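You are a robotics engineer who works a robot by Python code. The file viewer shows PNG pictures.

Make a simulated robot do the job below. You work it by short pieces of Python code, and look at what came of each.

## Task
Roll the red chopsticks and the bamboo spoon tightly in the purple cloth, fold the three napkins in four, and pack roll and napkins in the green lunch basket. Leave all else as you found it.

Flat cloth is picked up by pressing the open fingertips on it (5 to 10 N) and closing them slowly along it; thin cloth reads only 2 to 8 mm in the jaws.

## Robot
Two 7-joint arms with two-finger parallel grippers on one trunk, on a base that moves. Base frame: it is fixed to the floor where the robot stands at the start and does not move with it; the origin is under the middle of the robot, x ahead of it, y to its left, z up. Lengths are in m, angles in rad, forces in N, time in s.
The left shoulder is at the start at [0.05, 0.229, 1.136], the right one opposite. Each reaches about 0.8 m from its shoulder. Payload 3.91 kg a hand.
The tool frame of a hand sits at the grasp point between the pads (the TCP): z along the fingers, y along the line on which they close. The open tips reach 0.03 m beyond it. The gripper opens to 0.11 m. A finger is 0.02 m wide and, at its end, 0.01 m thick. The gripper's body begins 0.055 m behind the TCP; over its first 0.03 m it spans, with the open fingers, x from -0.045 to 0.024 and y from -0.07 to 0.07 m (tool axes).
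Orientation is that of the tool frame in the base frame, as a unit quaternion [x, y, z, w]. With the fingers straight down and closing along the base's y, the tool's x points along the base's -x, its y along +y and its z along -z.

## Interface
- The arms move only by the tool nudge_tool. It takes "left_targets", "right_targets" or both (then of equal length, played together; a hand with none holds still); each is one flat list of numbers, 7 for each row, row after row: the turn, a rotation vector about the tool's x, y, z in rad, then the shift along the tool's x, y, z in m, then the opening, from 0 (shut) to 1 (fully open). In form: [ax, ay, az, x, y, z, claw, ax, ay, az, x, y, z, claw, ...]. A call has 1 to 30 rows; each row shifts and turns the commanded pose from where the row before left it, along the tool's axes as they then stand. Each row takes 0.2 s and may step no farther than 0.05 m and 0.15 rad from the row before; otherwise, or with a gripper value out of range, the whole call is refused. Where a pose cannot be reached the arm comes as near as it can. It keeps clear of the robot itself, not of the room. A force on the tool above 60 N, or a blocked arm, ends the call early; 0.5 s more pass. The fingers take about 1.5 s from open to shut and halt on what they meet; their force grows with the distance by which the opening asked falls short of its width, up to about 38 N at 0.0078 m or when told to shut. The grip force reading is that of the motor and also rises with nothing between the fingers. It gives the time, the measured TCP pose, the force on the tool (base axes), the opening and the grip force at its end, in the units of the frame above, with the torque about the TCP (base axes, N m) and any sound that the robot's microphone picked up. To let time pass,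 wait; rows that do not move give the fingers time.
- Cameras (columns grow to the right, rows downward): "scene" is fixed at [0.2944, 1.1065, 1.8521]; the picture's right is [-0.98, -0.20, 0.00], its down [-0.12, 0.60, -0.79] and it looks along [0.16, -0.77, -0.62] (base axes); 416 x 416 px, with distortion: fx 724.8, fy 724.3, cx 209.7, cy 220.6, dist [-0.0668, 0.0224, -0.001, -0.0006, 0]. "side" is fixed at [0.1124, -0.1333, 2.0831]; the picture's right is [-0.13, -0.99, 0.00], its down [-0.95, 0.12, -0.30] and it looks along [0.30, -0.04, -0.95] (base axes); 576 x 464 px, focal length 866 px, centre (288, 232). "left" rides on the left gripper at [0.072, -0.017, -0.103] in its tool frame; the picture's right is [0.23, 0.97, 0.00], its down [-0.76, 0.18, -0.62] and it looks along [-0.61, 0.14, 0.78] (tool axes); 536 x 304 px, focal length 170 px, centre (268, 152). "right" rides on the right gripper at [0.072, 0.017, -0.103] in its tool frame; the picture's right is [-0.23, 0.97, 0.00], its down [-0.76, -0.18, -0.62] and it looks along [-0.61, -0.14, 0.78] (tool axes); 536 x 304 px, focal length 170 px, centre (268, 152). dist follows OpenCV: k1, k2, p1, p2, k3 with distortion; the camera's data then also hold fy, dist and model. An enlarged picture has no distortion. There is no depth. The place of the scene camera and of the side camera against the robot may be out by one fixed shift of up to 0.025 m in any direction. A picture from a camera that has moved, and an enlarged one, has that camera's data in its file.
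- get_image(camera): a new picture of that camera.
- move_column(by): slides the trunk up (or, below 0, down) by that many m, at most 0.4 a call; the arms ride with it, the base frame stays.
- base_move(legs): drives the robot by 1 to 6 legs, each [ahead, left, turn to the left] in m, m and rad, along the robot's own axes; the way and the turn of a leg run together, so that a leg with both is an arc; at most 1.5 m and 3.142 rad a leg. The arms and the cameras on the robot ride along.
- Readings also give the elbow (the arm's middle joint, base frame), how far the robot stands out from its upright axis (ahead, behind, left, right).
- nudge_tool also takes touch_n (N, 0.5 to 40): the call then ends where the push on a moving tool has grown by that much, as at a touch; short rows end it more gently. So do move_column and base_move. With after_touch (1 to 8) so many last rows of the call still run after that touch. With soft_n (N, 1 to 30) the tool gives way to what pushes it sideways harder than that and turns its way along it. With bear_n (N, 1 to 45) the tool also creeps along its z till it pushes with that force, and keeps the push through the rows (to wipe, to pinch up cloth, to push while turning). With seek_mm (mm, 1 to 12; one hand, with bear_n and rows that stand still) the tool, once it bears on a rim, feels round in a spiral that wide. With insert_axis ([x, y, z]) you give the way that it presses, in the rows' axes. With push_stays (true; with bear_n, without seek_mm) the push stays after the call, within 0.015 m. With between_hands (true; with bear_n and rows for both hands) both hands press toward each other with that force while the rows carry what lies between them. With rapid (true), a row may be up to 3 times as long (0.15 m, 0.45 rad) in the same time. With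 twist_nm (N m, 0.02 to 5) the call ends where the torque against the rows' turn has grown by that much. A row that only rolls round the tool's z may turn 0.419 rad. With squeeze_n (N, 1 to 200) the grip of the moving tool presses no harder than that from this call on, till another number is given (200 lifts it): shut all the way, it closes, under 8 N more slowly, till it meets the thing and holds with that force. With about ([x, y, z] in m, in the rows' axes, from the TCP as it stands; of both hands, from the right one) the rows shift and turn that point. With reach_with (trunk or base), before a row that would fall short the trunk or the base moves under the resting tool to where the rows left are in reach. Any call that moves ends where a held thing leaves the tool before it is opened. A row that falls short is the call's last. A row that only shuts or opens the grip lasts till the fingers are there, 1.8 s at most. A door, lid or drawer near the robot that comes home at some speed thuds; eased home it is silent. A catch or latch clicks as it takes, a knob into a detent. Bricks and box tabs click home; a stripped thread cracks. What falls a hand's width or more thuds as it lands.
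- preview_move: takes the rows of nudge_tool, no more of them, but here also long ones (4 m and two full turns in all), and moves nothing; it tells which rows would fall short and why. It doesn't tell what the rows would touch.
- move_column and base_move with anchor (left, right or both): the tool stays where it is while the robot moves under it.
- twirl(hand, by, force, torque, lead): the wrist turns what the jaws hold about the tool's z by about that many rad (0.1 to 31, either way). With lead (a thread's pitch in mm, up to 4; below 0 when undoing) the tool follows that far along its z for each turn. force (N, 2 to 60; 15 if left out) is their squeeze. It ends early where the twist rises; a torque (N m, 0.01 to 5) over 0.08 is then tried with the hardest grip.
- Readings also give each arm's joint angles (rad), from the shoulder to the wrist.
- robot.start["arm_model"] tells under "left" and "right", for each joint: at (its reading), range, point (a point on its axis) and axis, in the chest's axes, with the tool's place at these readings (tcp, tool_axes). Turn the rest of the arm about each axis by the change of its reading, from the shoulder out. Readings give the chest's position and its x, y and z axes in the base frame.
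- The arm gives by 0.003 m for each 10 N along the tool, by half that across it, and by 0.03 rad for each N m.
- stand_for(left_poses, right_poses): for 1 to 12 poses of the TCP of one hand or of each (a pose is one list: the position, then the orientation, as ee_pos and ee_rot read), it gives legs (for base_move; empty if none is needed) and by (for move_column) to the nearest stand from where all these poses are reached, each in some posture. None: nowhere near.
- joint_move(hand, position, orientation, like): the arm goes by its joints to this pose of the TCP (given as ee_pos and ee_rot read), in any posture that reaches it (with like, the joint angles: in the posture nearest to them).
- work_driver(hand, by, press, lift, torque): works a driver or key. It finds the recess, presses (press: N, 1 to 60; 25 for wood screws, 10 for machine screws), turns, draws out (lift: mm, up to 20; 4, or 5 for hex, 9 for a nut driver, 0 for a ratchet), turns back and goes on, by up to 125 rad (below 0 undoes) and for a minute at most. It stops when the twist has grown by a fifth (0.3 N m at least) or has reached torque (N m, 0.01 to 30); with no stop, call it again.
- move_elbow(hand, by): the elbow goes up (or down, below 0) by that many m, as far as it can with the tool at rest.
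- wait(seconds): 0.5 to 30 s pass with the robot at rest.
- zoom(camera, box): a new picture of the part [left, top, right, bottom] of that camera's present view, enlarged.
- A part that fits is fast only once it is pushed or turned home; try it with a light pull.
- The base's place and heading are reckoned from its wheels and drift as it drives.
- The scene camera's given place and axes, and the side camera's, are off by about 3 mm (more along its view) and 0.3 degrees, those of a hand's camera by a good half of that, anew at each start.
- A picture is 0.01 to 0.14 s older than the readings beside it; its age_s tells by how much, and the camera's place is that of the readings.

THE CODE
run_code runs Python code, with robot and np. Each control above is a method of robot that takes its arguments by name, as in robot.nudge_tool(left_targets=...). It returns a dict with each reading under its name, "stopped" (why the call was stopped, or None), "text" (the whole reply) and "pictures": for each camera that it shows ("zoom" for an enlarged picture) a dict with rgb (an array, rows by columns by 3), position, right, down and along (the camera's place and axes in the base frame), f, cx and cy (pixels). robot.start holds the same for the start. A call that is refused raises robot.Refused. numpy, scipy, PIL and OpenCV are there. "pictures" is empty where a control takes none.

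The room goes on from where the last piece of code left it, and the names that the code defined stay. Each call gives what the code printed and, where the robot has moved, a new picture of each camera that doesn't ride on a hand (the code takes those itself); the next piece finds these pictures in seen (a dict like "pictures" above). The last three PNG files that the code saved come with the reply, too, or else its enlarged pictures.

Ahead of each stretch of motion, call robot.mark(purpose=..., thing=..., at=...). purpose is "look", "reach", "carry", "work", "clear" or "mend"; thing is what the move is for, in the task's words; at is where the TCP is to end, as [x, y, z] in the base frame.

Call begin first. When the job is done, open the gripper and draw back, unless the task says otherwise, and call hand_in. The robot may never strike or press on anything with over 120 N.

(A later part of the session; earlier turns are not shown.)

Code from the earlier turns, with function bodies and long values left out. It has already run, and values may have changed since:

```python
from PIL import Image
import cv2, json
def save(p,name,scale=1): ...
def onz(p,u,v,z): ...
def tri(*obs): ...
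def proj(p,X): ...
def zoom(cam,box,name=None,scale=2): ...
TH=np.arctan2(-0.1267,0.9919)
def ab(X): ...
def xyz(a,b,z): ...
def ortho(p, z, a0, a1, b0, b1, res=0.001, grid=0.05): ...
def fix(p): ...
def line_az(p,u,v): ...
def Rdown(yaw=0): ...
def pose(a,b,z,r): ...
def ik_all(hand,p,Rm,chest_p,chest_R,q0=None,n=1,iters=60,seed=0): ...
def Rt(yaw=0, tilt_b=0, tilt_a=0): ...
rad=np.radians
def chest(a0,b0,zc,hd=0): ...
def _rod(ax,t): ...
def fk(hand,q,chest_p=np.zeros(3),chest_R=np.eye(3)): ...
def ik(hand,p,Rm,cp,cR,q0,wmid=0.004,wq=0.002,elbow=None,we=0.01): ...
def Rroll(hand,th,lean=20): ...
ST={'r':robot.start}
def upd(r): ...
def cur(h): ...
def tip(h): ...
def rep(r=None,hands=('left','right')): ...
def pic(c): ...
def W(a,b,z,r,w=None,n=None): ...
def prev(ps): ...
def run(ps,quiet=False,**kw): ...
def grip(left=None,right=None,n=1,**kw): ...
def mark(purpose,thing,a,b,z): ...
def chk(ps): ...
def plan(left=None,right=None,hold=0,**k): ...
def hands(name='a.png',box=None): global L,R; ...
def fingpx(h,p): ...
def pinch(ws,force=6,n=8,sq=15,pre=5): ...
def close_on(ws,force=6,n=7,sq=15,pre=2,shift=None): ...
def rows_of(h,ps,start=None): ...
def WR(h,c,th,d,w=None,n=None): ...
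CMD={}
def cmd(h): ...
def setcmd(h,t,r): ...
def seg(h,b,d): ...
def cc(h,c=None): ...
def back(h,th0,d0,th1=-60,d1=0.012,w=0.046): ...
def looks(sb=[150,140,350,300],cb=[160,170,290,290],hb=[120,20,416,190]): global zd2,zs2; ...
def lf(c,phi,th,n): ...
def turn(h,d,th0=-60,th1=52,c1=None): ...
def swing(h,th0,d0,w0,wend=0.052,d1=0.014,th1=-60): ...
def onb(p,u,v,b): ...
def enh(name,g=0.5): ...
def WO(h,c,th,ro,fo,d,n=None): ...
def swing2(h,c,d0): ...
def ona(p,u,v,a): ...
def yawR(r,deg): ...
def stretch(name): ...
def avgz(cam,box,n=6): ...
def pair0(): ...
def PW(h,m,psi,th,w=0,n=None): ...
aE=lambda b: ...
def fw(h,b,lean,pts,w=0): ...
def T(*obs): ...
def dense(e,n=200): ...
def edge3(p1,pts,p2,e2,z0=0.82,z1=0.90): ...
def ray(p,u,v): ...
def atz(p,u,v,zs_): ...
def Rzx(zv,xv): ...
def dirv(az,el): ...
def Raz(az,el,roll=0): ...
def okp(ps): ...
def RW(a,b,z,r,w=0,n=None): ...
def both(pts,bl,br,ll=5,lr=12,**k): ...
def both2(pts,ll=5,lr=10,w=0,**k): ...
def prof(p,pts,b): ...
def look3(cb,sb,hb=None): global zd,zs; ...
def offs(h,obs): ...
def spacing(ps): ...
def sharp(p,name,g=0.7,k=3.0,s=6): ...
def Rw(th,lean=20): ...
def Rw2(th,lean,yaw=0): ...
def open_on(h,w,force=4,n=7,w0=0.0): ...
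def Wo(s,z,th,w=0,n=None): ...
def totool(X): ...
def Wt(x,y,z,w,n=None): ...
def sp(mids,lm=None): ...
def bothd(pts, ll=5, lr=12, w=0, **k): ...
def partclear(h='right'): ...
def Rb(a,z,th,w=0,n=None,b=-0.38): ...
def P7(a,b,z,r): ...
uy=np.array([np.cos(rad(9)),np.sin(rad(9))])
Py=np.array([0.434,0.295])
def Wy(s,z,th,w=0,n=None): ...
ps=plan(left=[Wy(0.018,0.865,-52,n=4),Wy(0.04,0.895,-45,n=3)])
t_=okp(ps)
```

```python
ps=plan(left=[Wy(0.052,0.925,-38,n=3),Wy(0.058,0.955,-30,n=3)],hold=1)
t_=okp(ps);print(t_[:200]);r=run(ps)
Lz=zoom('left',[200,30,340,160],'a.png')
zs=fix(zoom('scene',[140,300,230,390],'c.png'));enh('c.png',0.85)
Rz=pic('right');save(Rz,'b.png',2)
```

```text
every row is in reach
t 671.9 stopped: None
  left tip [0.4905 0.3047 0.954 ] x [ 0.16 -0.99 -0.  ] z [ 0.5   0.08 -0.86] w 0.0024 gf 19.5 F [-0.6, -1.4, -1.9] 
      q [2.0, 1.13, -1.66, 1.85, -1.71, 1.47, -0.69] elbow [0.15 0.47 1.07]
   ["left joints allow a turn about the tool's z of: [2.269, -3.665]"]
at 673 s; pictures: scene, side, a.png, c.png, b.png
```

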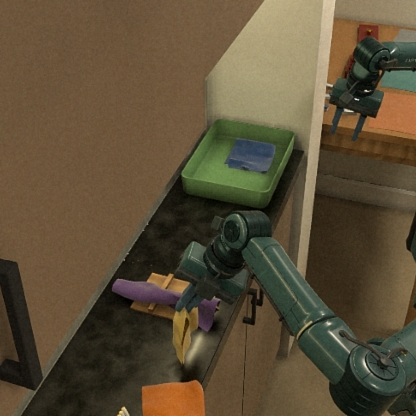

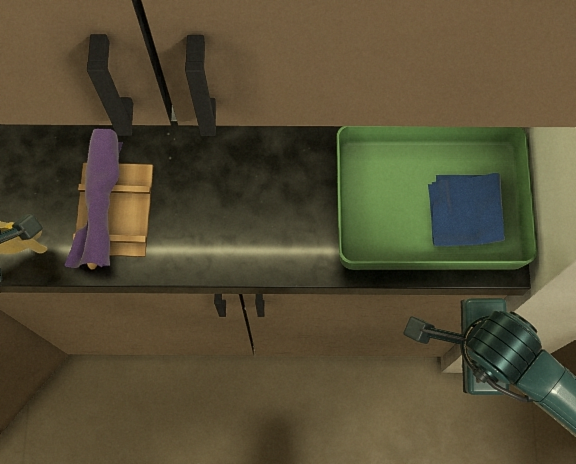

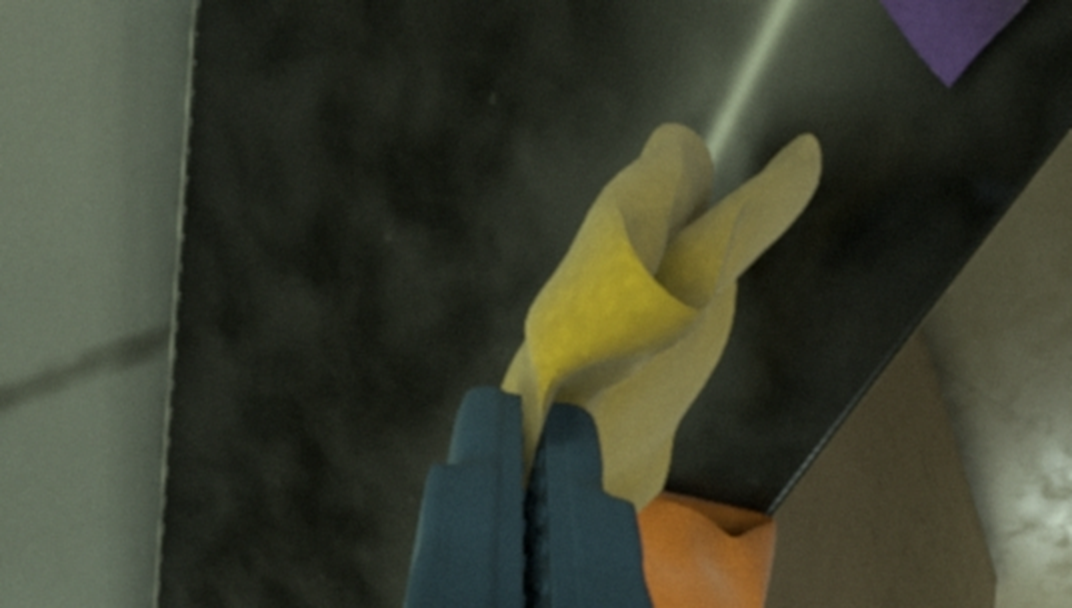

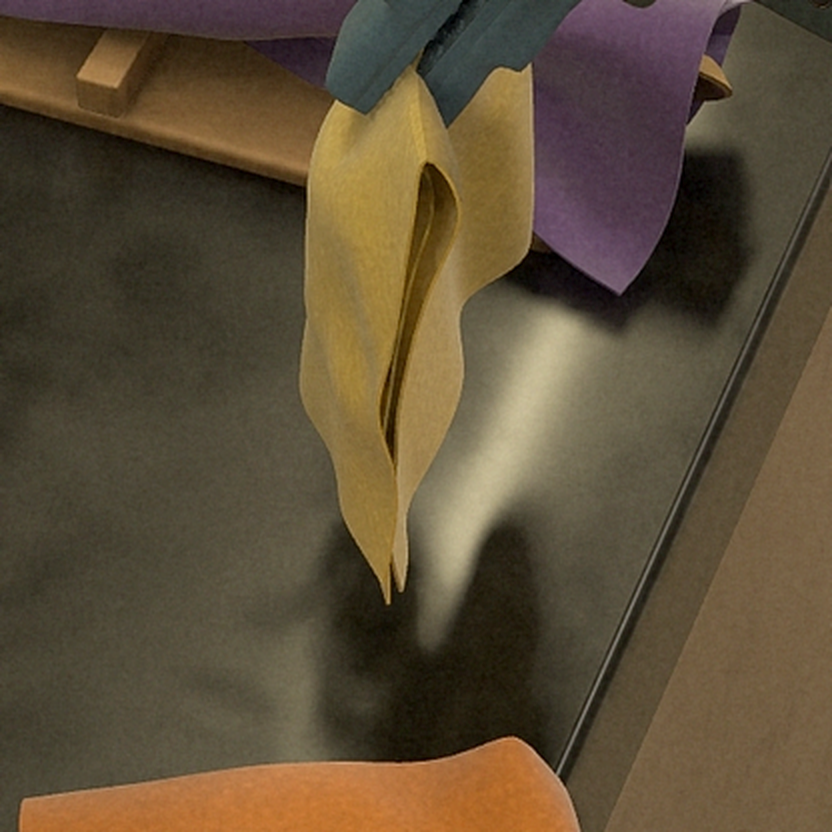

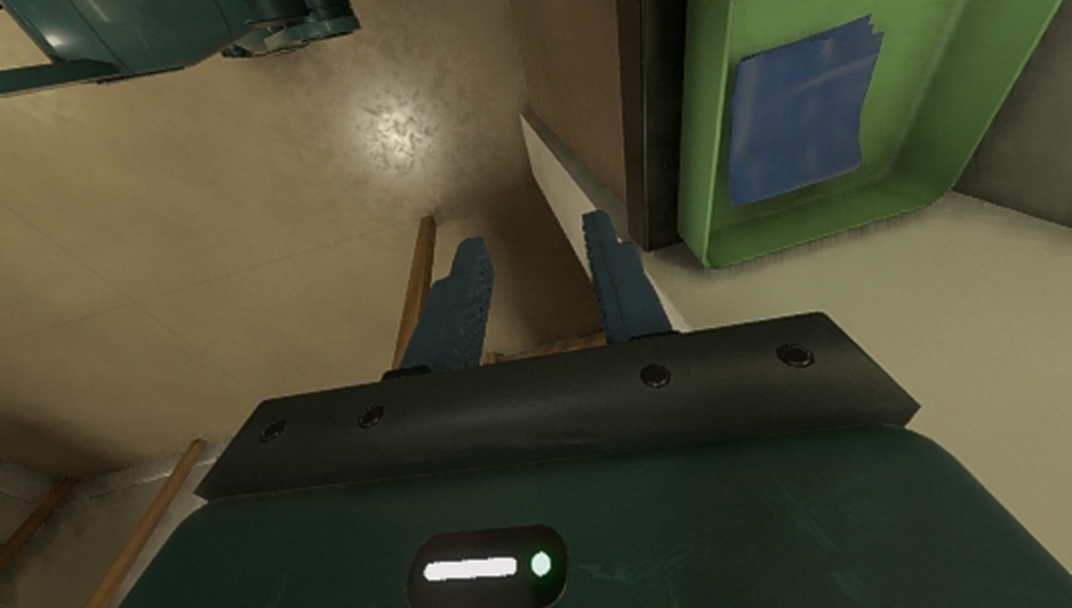

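```python
for nm,u,v,z in [('table leg',428,218,0.0),('leg2',200,440,0.0),('partition foot',522,115,0.0),('caster front',358,28,0.08),('caster side',290,52,0.02)]:
    print(nm,atz(Rz,u,v,z))
print(ST['r']['stands out'],ST['r']['robot x, y, heading'],TH)
Image.fromarray(ortho(Rz,0.0,-0.8,0.6,-1.6,0.1,res=0.002,grid=0.2)).save('a.png')
```

```text
table leg [array([ 0.0549, -0.6764,  0.    ])]
leg2 [array([-1.3387, -1.3532,  0.    ])]
partition foot [array([ 0.4312, -0.4686,  0.    ])]
caster front [array([ 0.1154, -0.1967,  0.08  ])]
caster side [array([-0.0663, -0.1977,  0.02  ])]
[0.53, 0.3, 0.56, 0.58] [-0.0383, -0.027, -0.125] -0.1270466612250844
at 673 s; pictures: a.png
```

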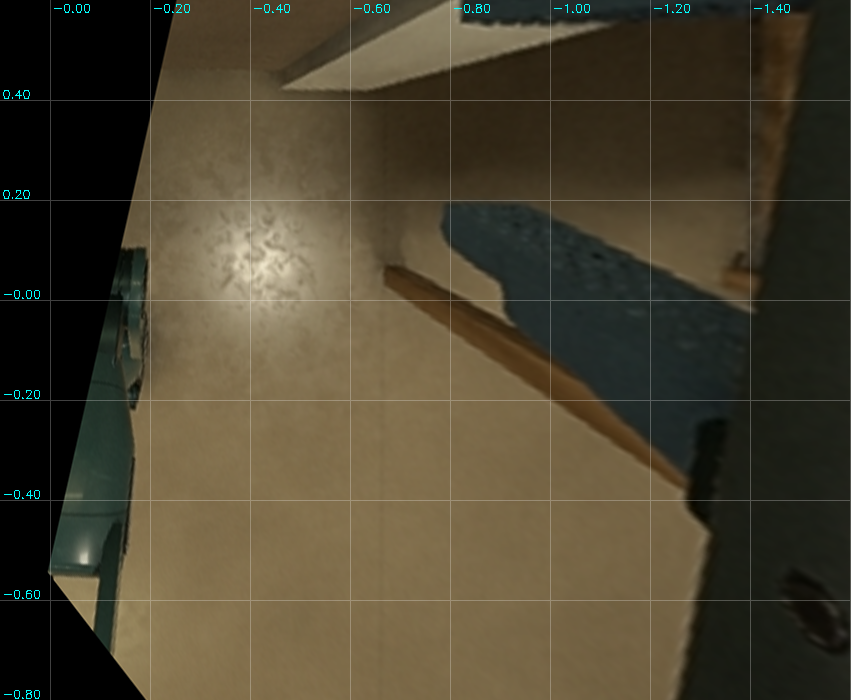

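```python
zt=fix(zoom('scene',[296,0,416,200],'c.png'));enh('c.png',0.85)
ss=fix(pic('scene'));sd=fix(pic('side'))
for a,b,z in [(0.03,-0.66,0.75),(0.2,-0.7,0.75),(0.03,-0.72,1.05),(0.3,-0.6,0.95),(0.03,-0.72,0.75)]:
    print((a,b,z),proj(ss,xyz(a,b,z)[None]).round(0),proj(sd,xyz(a,b,z)[None]).round(0),2*proj(Rz,xyz(a,b,z)[None]).round(0))
print([ (k,type(v)) for k,v in robot.start['pictures'].items()])
im=np.vstack([cv2.resize(robot.start['pictures'][h]['rgb'],None,fx=2,fy=2,interpolation=cv2.INTER_CUBIC) for h in('left','right') if h in robot.start['pictures']]) if 'left' in robot.start['pictures'] else None
if im is not None: Image.fromarray(im).save('a.png')
```

```text
(0.03, -0.66, 0.75) [[457. 164.]] [[681. 572.]] [[374. 414.]]
(0.2, -0.7, 0.75) [[398. 147.]] [[692. 451.]] [[488. 398.]]
(0.03, -0.72, 1.05) [[482.  57.]] [[850. 592.]] [[346. 718.]]
(0.3, -0.6, 0.95) [[368.  95.]] [[673. 365.]] [[568. 480.]]
(0.03, -0.72, 0.75) [[459. 153.]] [[722. 572.]] [[392. 434.]]
[('scene', <class 'dict'>), ('right', <class 'dict'>), ('left', <class 'dict'>), ('side', <class 'dict'>)]
at 673 s; pictures: c.png, a.png
```

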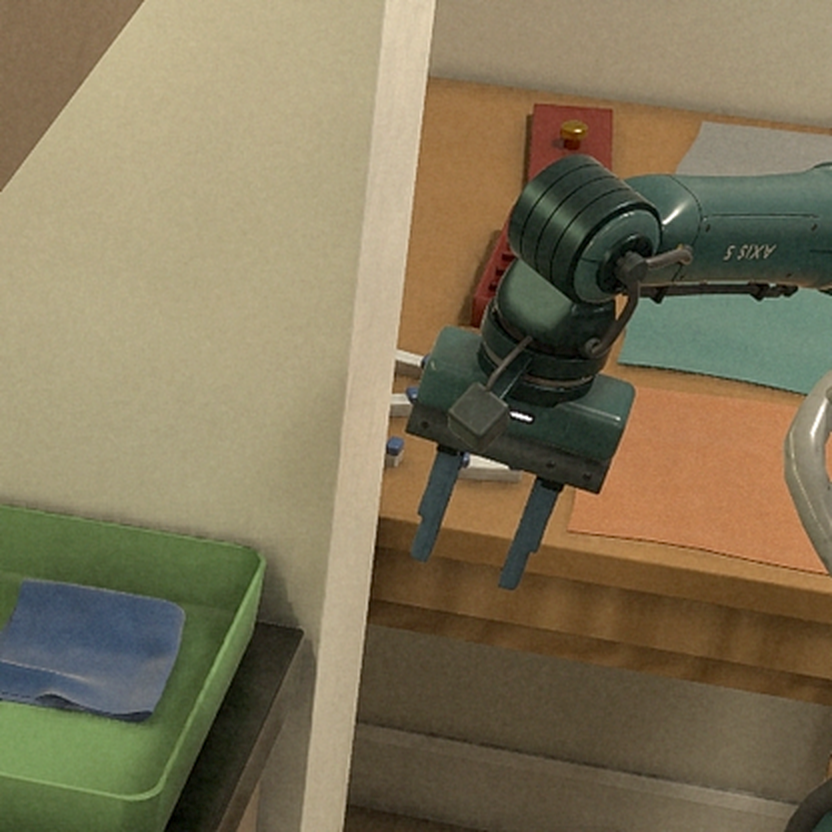

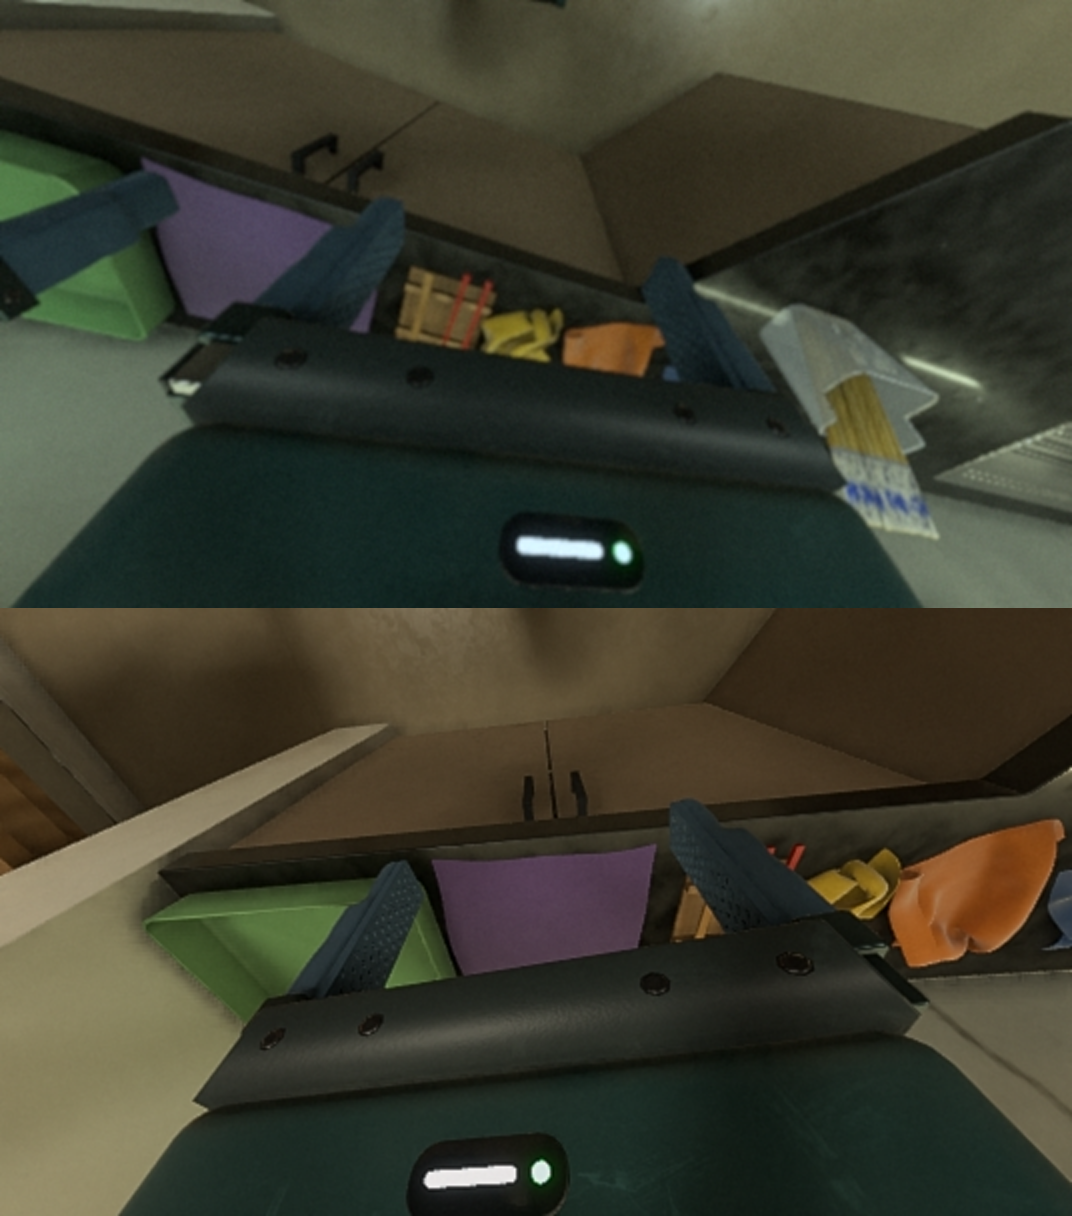

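```python
ps=plan(left=[Wy(0.05,1.012,-28,n=4)]);r=run(ps,quiet=True)
r=upd(robot.base_move(legs=[[0.05,-0.155,-0.21]]));rep(r);print(r['robot x, y, heading'],ab(np.array(r['robot x, y, heading'][:2]+[0])))
```

```text
t 676.4 stopped: None
  left tip [0.5744 0.0317 1.0122] x [-0.05 -1.    0.01] z [ 0.47 -0.03 -0.88] w 0.0024 gf 19.9 F [-1.3, -0.9, -1.4] 
      q [2.11, 1.06, -1.63, 1.74, -1.59, 1.6, -0.76] elbow [0.29 0.25 1.09]
  right tip [ 0.2905 -0.567   0.961 ] x [ 0.21  0.98 -0.03] z [ 0.16 -0.07 -0.98] w 0.0409 gf 0.0 F [0.7, 0.2, -0.4] 
      q [2.5, 1.25, -1.99, 2.14, -1.24, 1.73, -0.7] elbow [ 0.02 -0.72  1.09]
[-0.0191, -0.1906, -0.331] [ 0.00520394 -0.19148391  0.        ]
at 676 s; pictures: scene, side
```

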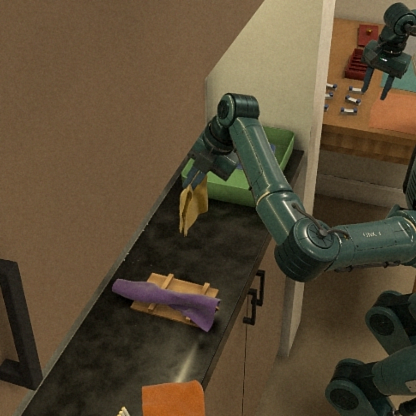

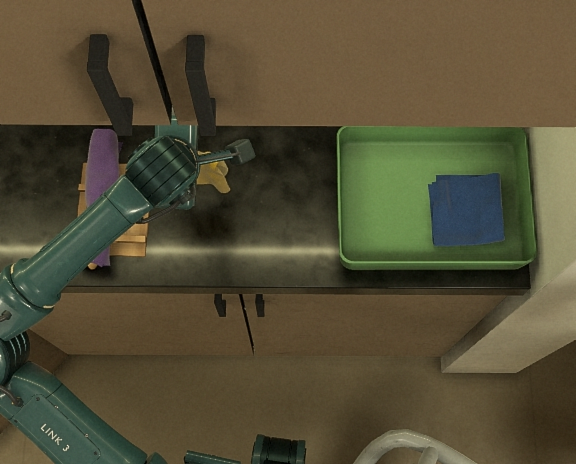

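```python
print(CMD)
ps=plan(left=[W(0.595,-0.11,1.015,Rroll('left',-28,0),0),W(0.612,-0.255,0.995,Rroll('left',-28,1),0)],ease=True,dl=0.028,hold=1)
t_=okp(ps);print(len(ps['left']),t_[:200])
if t_.startswith('every'):
    r=run(ps)
    L=pic('left');save(L,'a.png',2)
    zs=fix(zoom('scene',[170,95,300,215],'c.png'));enh('c.png',0.8)
    zd=fix(zoom('side',[325,110,550,290],'b.png'));enh('b.png',0.8)
```

```text
{}
13 every row is in reach
t 679.9 stopped: None
  left tip [ 0.6123 -0.2556  0.9947] x [-0.01 -1.    0.02] z [ 0.47 -0.02 -0.88] w 0.0024 gf 19.3 F [-1.0, -0.7, -1.3] 
      q [1.98, 0.22, -1.63, 1.19, -1.65, 1.54, -0.42] elbow [0.38 0.01 1.13]
   ["left joints allow a turn about the tool's z of: [2.443, -3.316]"]
at 680 s; pictures: scene, side, a.png, c.png, b.png
```

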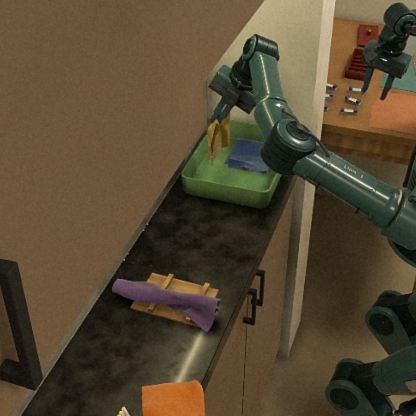

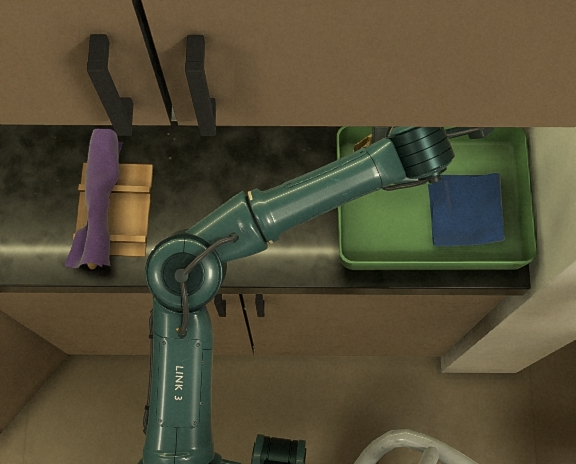

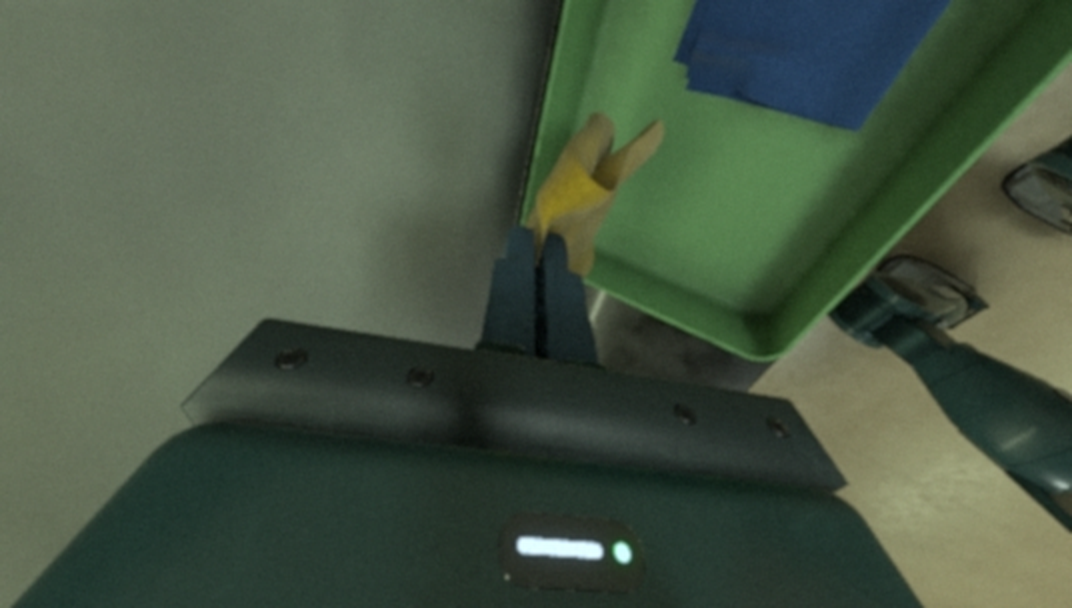

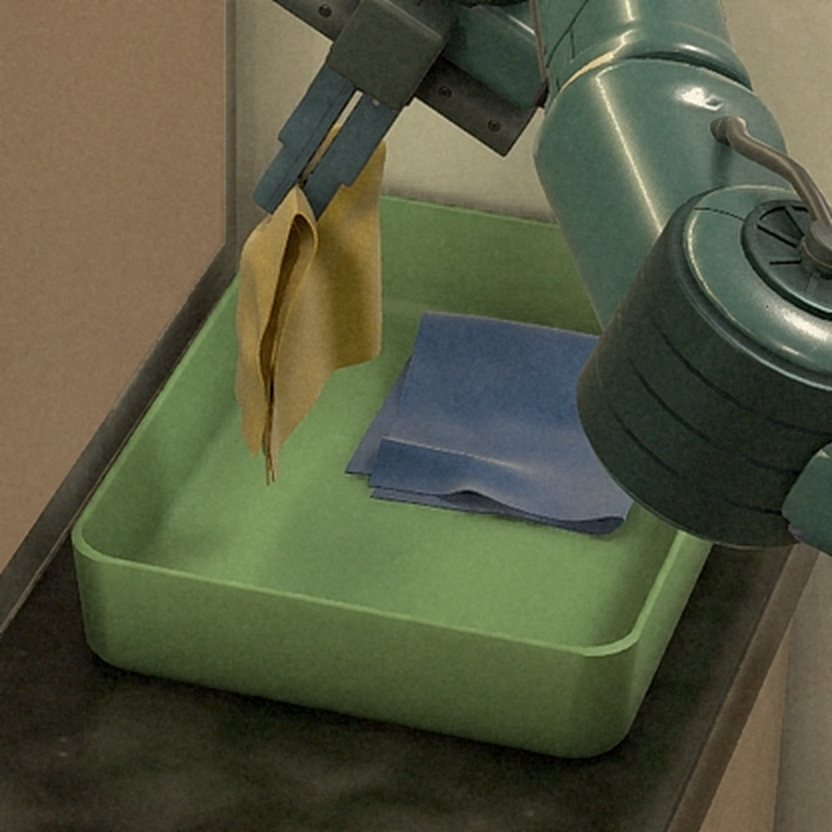

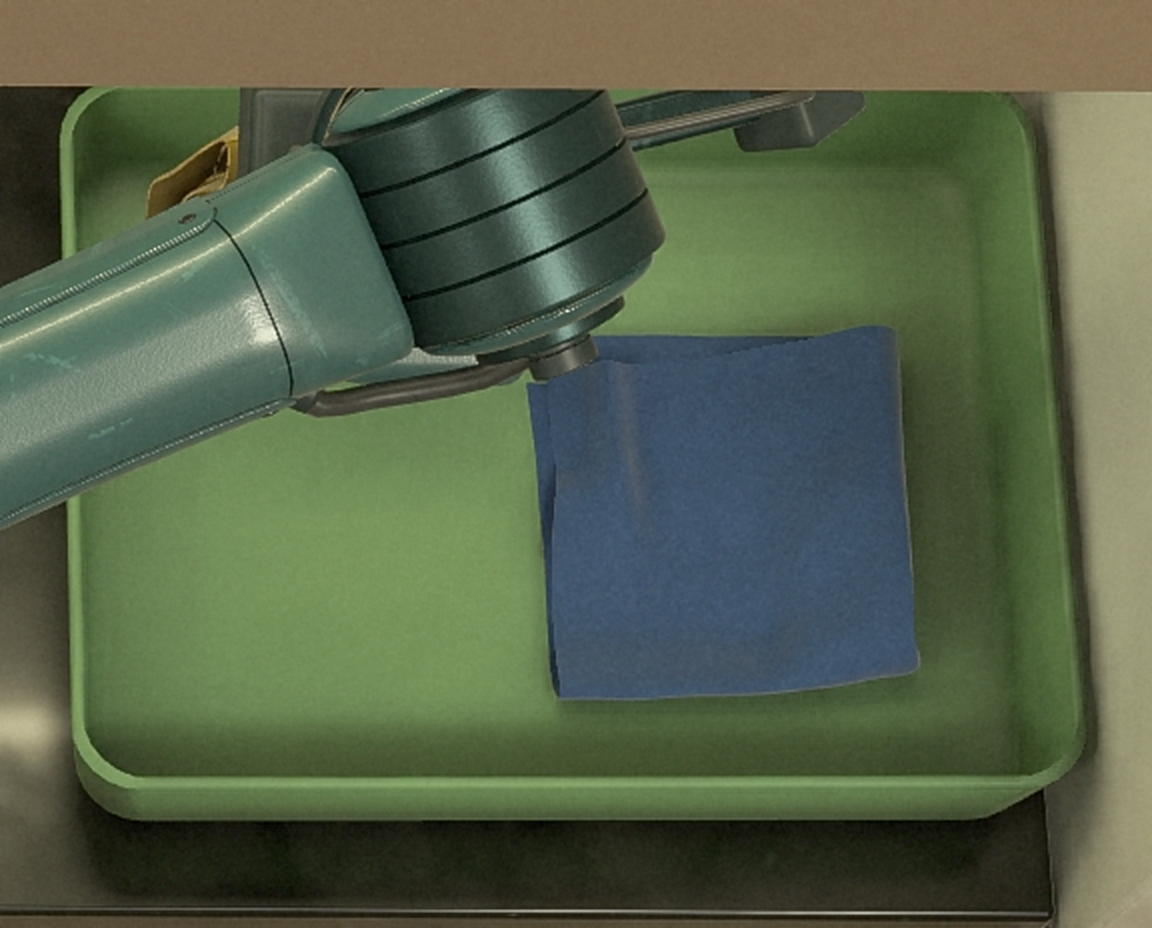

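```python
print('blue corner hand',atz(L,686,88,0.831),atz(L,857,129,0.835),' side',atz(zd,527,383,0.831),atz(zd,560,698,0.835))
print('rim inner near',atz(L,950,165,0.888),'left',atz(L,670,315,0.888),'far',atz(L,548,110,0.888))
p,r_=cur('left');M=r_.as_matrix()
for s in(-1,1):
    X=p+M@[-0.01,s*0.0012,0.03];print(2*proj(zs,X[None]))
print('open corner',T((zs,270,484),(L,578,272)),'fold corner',T((zs,381,355),(L,660,122)))
```

```text
blue corner hand [array([ 0.5977, -0.3252,  0.831 ])] [array([ 0.4952, -0.3293,  0.835 ])]  side [array([ 0.5981, -0.3205,  0.831 ])] [array([ 0.4975, -0.3248,  0.835 ])]
rim inner near [array([ 0.4666, -0.3254,  0.888 ])] left [array([ 0.5367, -0.1923,  0.888 ])] far [array([ 0.6691, -0.2934,  0.888 ])]
[[273.79797911 228.42132636]]
[[279.30417487 232.03027489]]
open corner [ 0.6049 -0.2064  0.9111] fold corner [ 0.5927 -0.3085  0.9082]
at 680 s; pictures: none, as the robot has not moved
```

```python
def Lb(a,z,th,w=0,n=None,b=-0.259): return W(a,b,z,Rroll('left',th,1),w,n)
ps=plan(left=[Lb(0.622,0.948,-28,n=3),Lb(0.619,0.921,-28,n=3),Lb(0.585,0.906,-28,n=4),Lb(0.553,0.885,-27,n=4),Lb(0.53,0.861,-25,n=3),Lb(0.519,0.847,-23,n=3)],hold=1)
t_=okp(ps);print(len(ps['left']),t_[:300])
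if t_.startswith('every'):
    r=run(ps)
    L=pic('left');save(L,'a.png',2)
    zs=fix(zoom('scene',[180,110,290,215],'c.png'));enh('c.png',0.8)
    zd=fix(zoom('side',[325,110,550,290],'b.png'));enh('b.png',0.8)
```

```text
23 every row is in reach
t 685.1 stopped: None
  left tip [ 0.5192 -0.2584  0.8476] x [-0.   -1.    0.02] z [ 0.4  -0.02 -0.92] w 0.0024 gf 19.7 F [-0.7, -0.5, -1.2] 
      q [1.82, 0.32, -1.74, 1.68, -1.75, 1.43, 0.01] elbow [0.4  0.04 1.08]
   ["left joints allow a turn about the tool's z of: [2.967, -3.316]"]
at 685 s; pictures: scene, side, a.png, c.png, b.png
```

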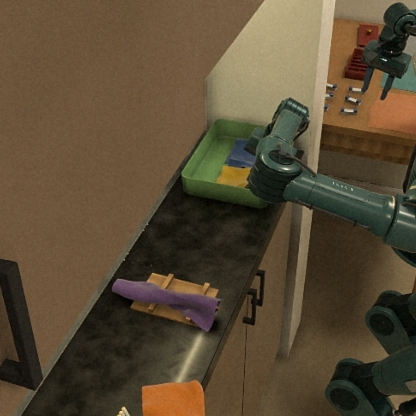

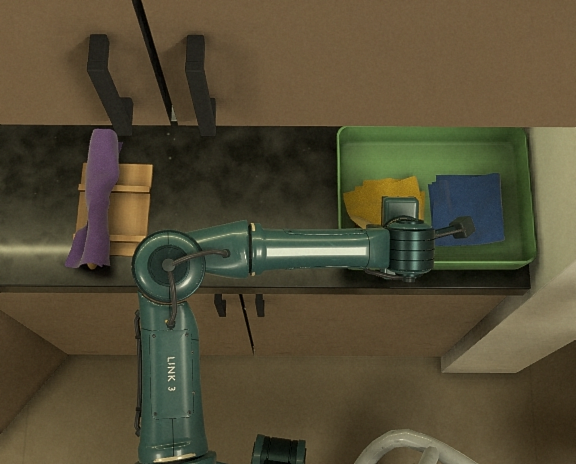

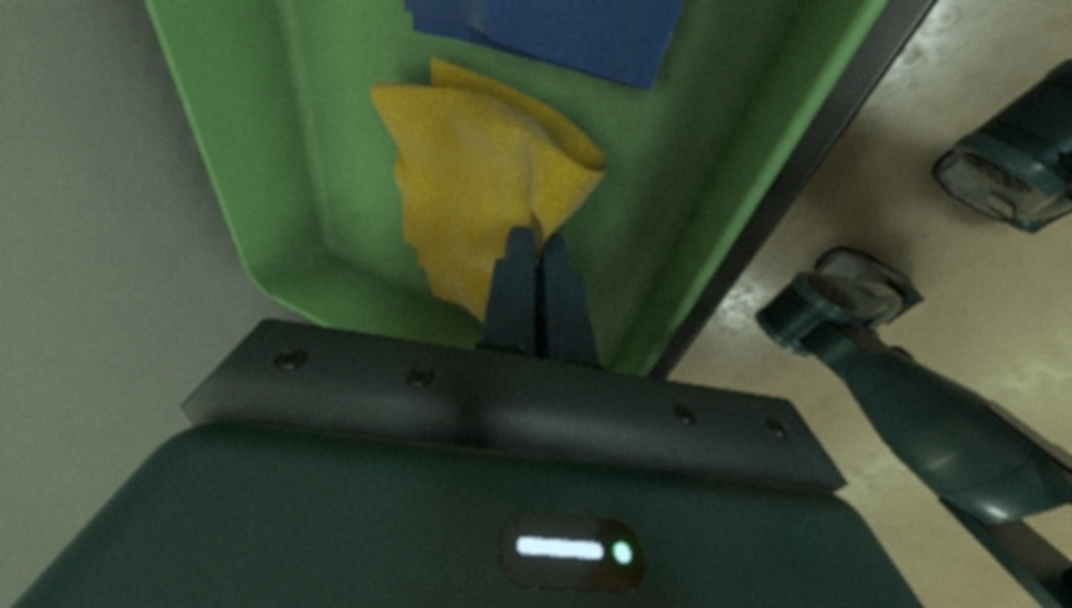

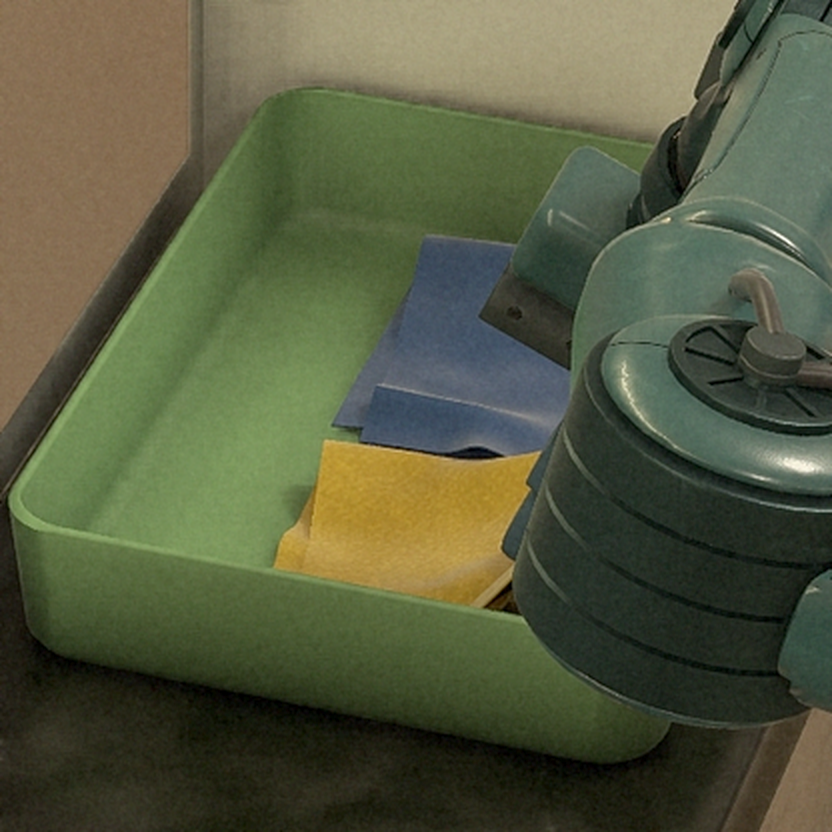

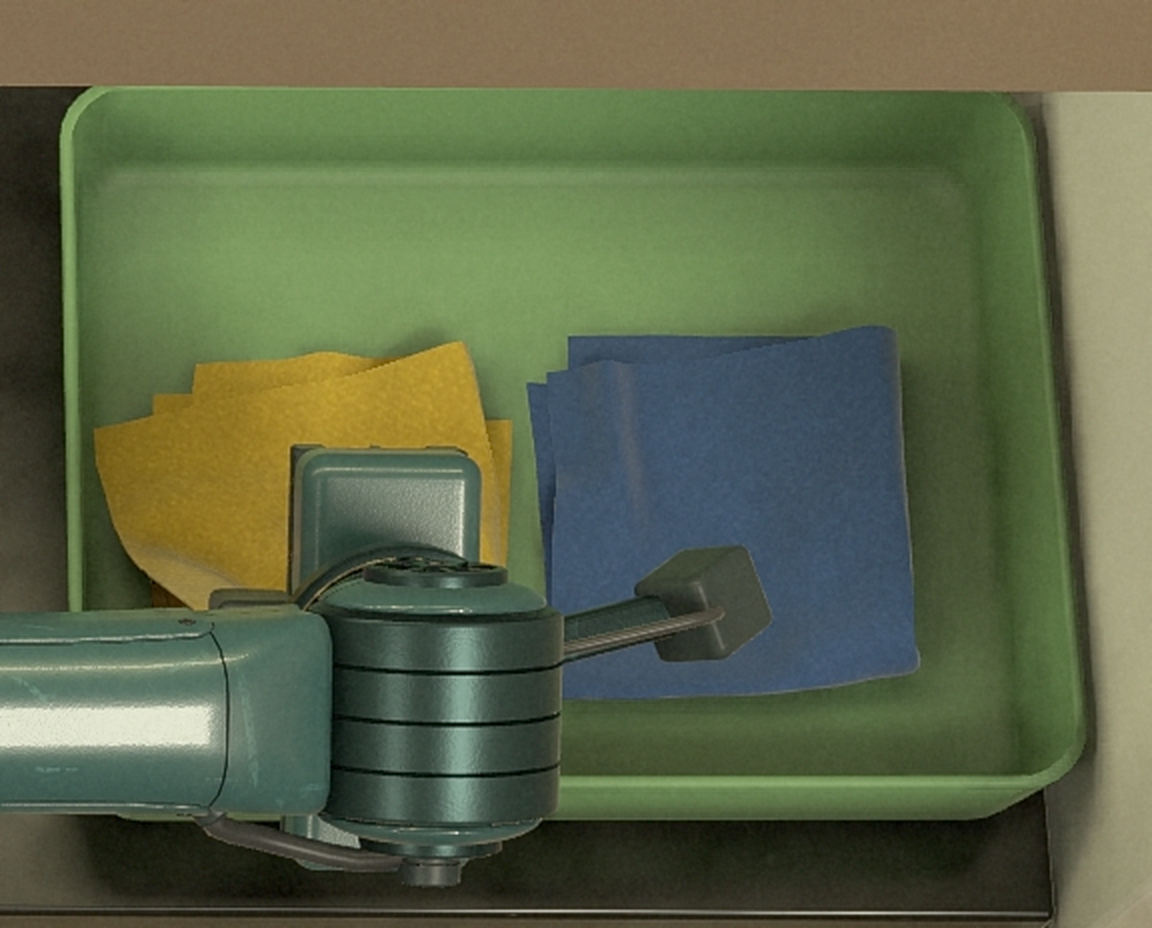

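```python
mark('clear','yellow napkin',0.49,-0.22,0.98)
r=grip(left=0.022)
ps=plan(left=[Lb(0.507,0.876,-23,0.022,n=4),Lb(0.497,0.925,-21,0.024,n=4)],hold=1)
t_=okp(ps);print(len(ps['left']),t_[:300])
if t_.startswith('every'):
    r=run(ps)
    L=pic('left');save(L,'a.png',2)
    zs=fix(zoom('scene',[190,125,280,205],'c.png'));enh('c.png',0.8)
    zd=fix(zoom('side',[330,150,460,270],'b.png'));enh('b.png',0.8)
```

```text
t 685.9 stopped: None
  left tip [ 0.5192 -0.2583  0.8476] x [-0.   -1.    0.01] z [ 0.39 -0.01 -0.92] w 0.0224 gf 0.1 F [-0.8, -0.7, -1.3] 
      q [1.82, 0.32, -1.75, 1.67, -1.75, 1.44, 0.0] elbow [0.4  0.04 1.08]
   ["left joints allow a turn about the tool's z of: [2.967, -3.316]"]
11 every row is in reach
t 688.3 stopped: None
  left tip [ 0.4972 -0.2587  0.9246] x [-0.02 -1.    0.02] z [ 0.36 -0.02 -0.93] w 0.0224 gf 0.2 F [-0.7, -0.7, -1.8] 
      q [1.94, 0.32, -1.63, 1.66, -1.59, 1.56, -0.05] elbow [0.39 0.04 1.12]
   ["left joints allow a turn about the tool's z of: [2.793, -2.967]"]
at 688 s; pictures: scene, side, a.png, c.png, b.png
```

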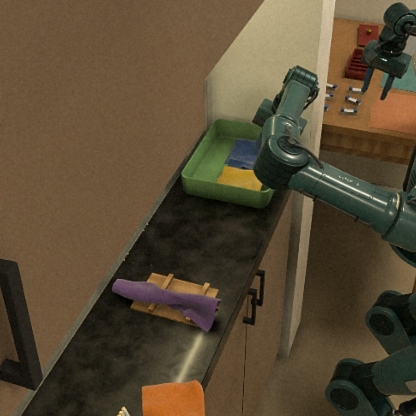

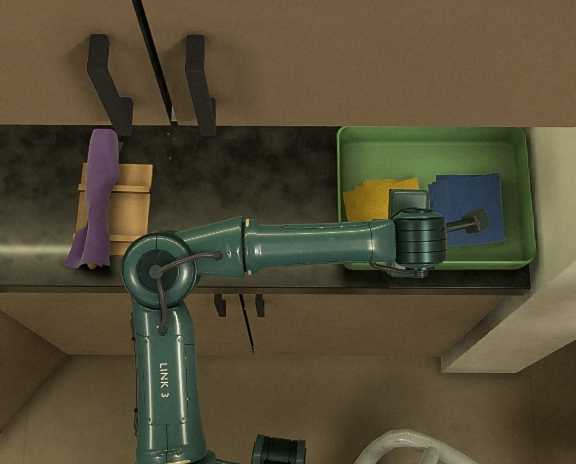

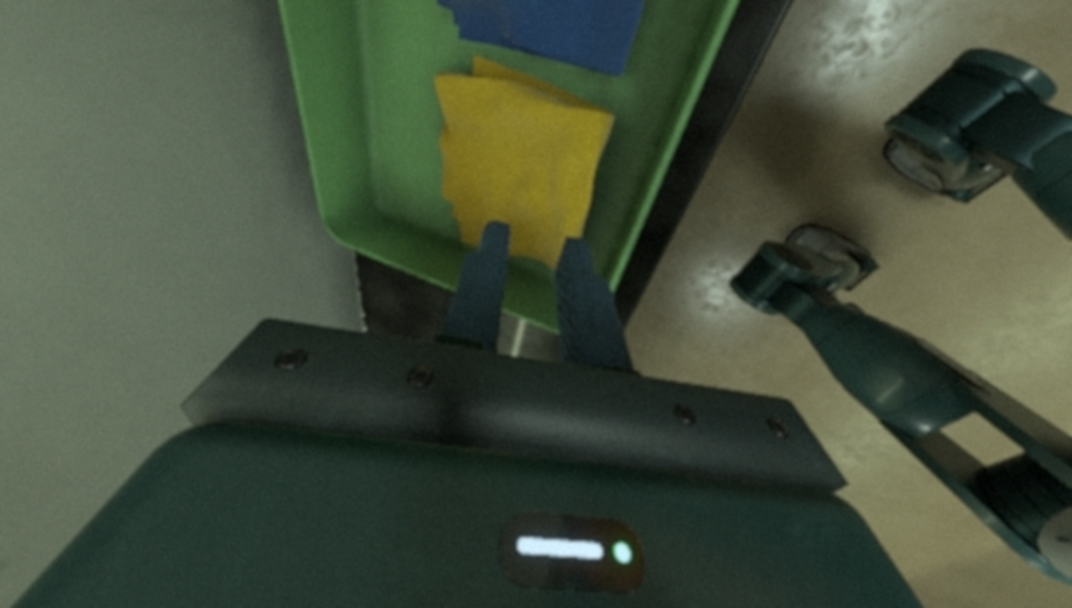

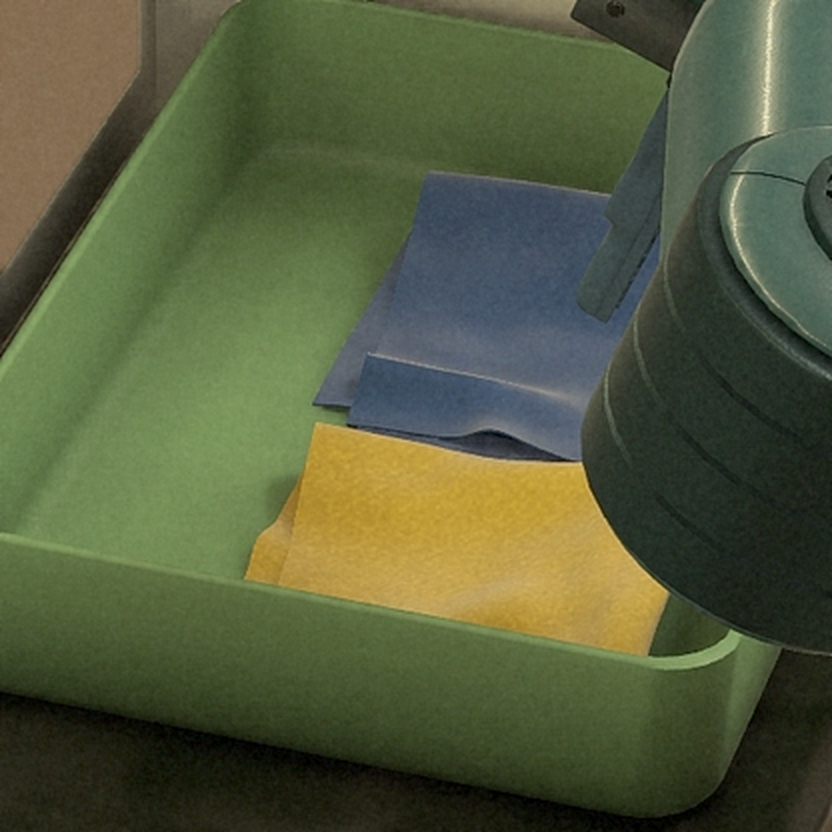

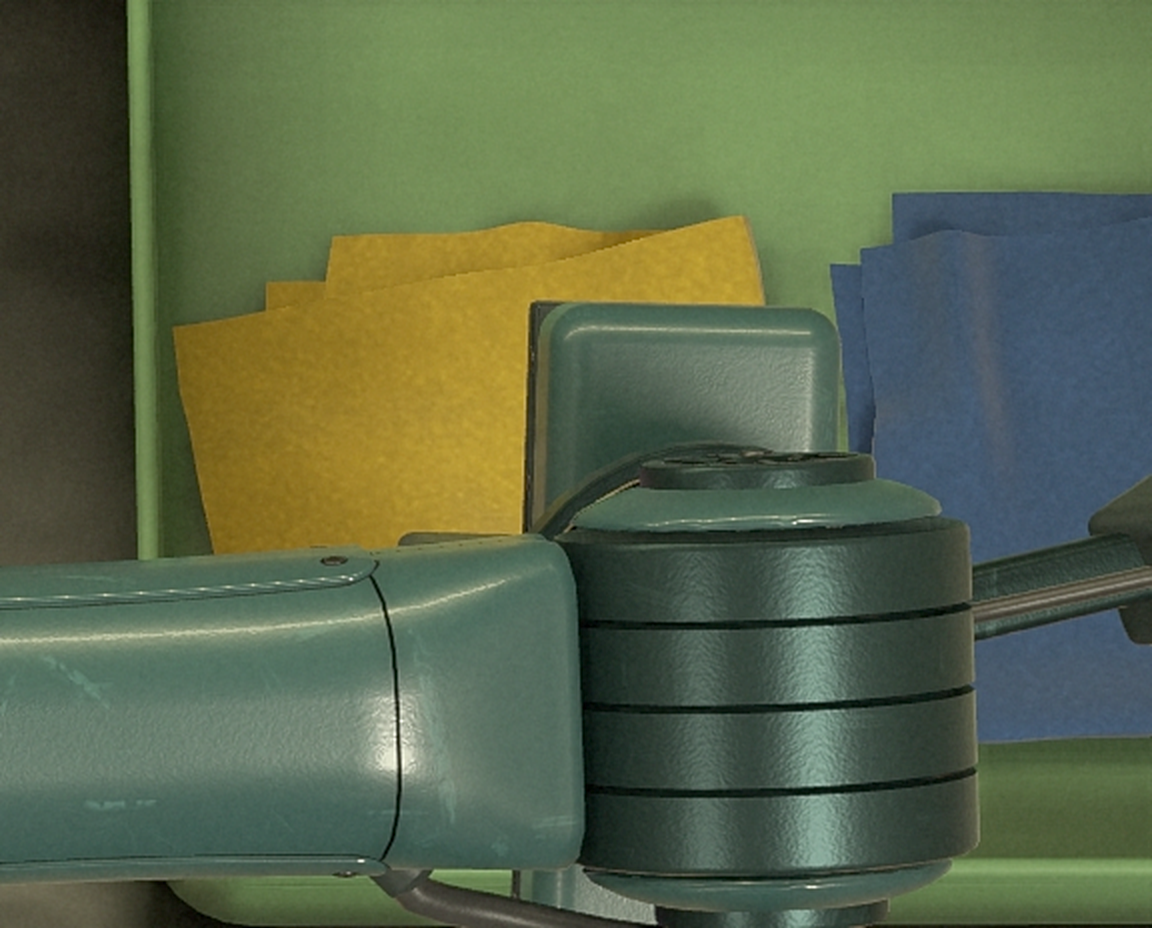

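```python
for nm,u,v,z in [('c1 top',173,327,0.833),('c2',266,282,0.831),('c3',331,237,0.831),('top fold',745,216,0.843),('blue1',831,265,0.831),('blue2',861,249,0.833),('blue3',893,193,0.831)]:
    print(nm,atz(zd,u,v,z))
Lz=zoom('left',[190,15,330,145],'a.png');enh('a.png',0.8)
```

```text
c1 top [array([ 0.5841, -0.1882,  0.833 ])]
c2 [array([ 0.5944, -0.2071,  0.831 ])]
c3 [array([ 0.604 , -0.2204,  0.831 ])]
top fold [array([ 0.6039, -0.3019,  0.843 ])]
blue1 [array([ 0.598 , -0.3205,  0.831 ])]
blue2 [array([ 0.6007, -0.3264,  0.833 ])]
blue3 [array([ 0.6134, -0.3338,  0.831 ])]
at 688 s; pictures: a.png
```

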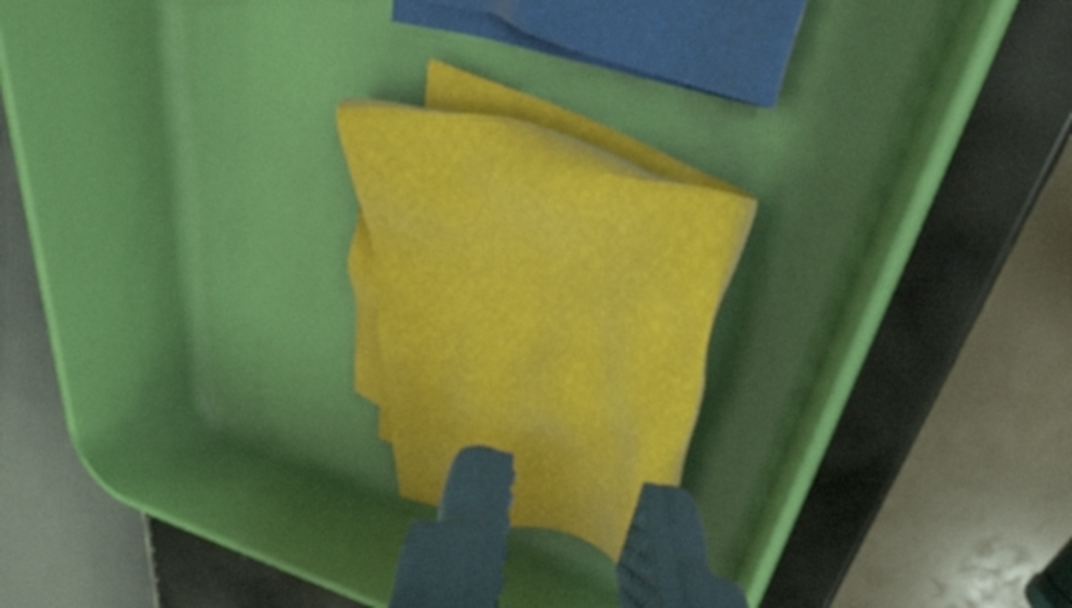

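```python
for nm,u,v,z in [('c3',355,392,0.830),('l2 edge',354,330,0.831),('l2 wave',349,260,0.836),('c2',380,438,0.830),('c1',400,494,0.833),('l1 edge',380,380,0.833),('l1 edge2',372,280,0.835),('top fold',338,105,0.843),('bot fold',431,60,0.832),('crease R',756,200,0.835)]:
    print(nm,atz(Lz,u,v,z))
print('c3',T((Lz,355,392),(zd,331,237)),'c2',T((Lz,380,438),(zd,266,282)),'c1',T((Lz,400,494),(zd,173,327)))
zd2=fix(zoom('side',[335,165,425,225],'b.png'));enh('b.png',1.0)
Lz2=zoom('left',[205,55,265,130],'a.png');enh('a.png',1.0)
```

```text
c3 [array([ 0.6042, -0.2194,  0.83  ])]
l2 edge [array([ 0.6053, -0.2398,  0.831 ])]
l2 wave [array([ 0.6051, -0.2615,  0.836 ])]
c2 [array([ 0.5936, -0.2066,  0.83  ])]
c1 [array([ 0.5824, -0.1906,  0.833 ])]
l1 edge [array([ 0.5935, -0.2279,  0.833 ])]
l1 edge2 [array([ 0.5976, -0.2579,  0.835 ])]
top fold [array([ 0.6061, -0.3004,  0.843 ])]
bot fold [array([ 0.5865, -0.3151,  0.832 ])]
crease R [array([ 0.4945, -0.3067,  0.835 ])]
c3 [ 0.6035 -0.2202  0.8317] c2 [ 0.5939 -0.207   0.8306] c1 [ 0.5849 -0.1883  0.8293]
at 688 s; pictures: b.png, a.png
```

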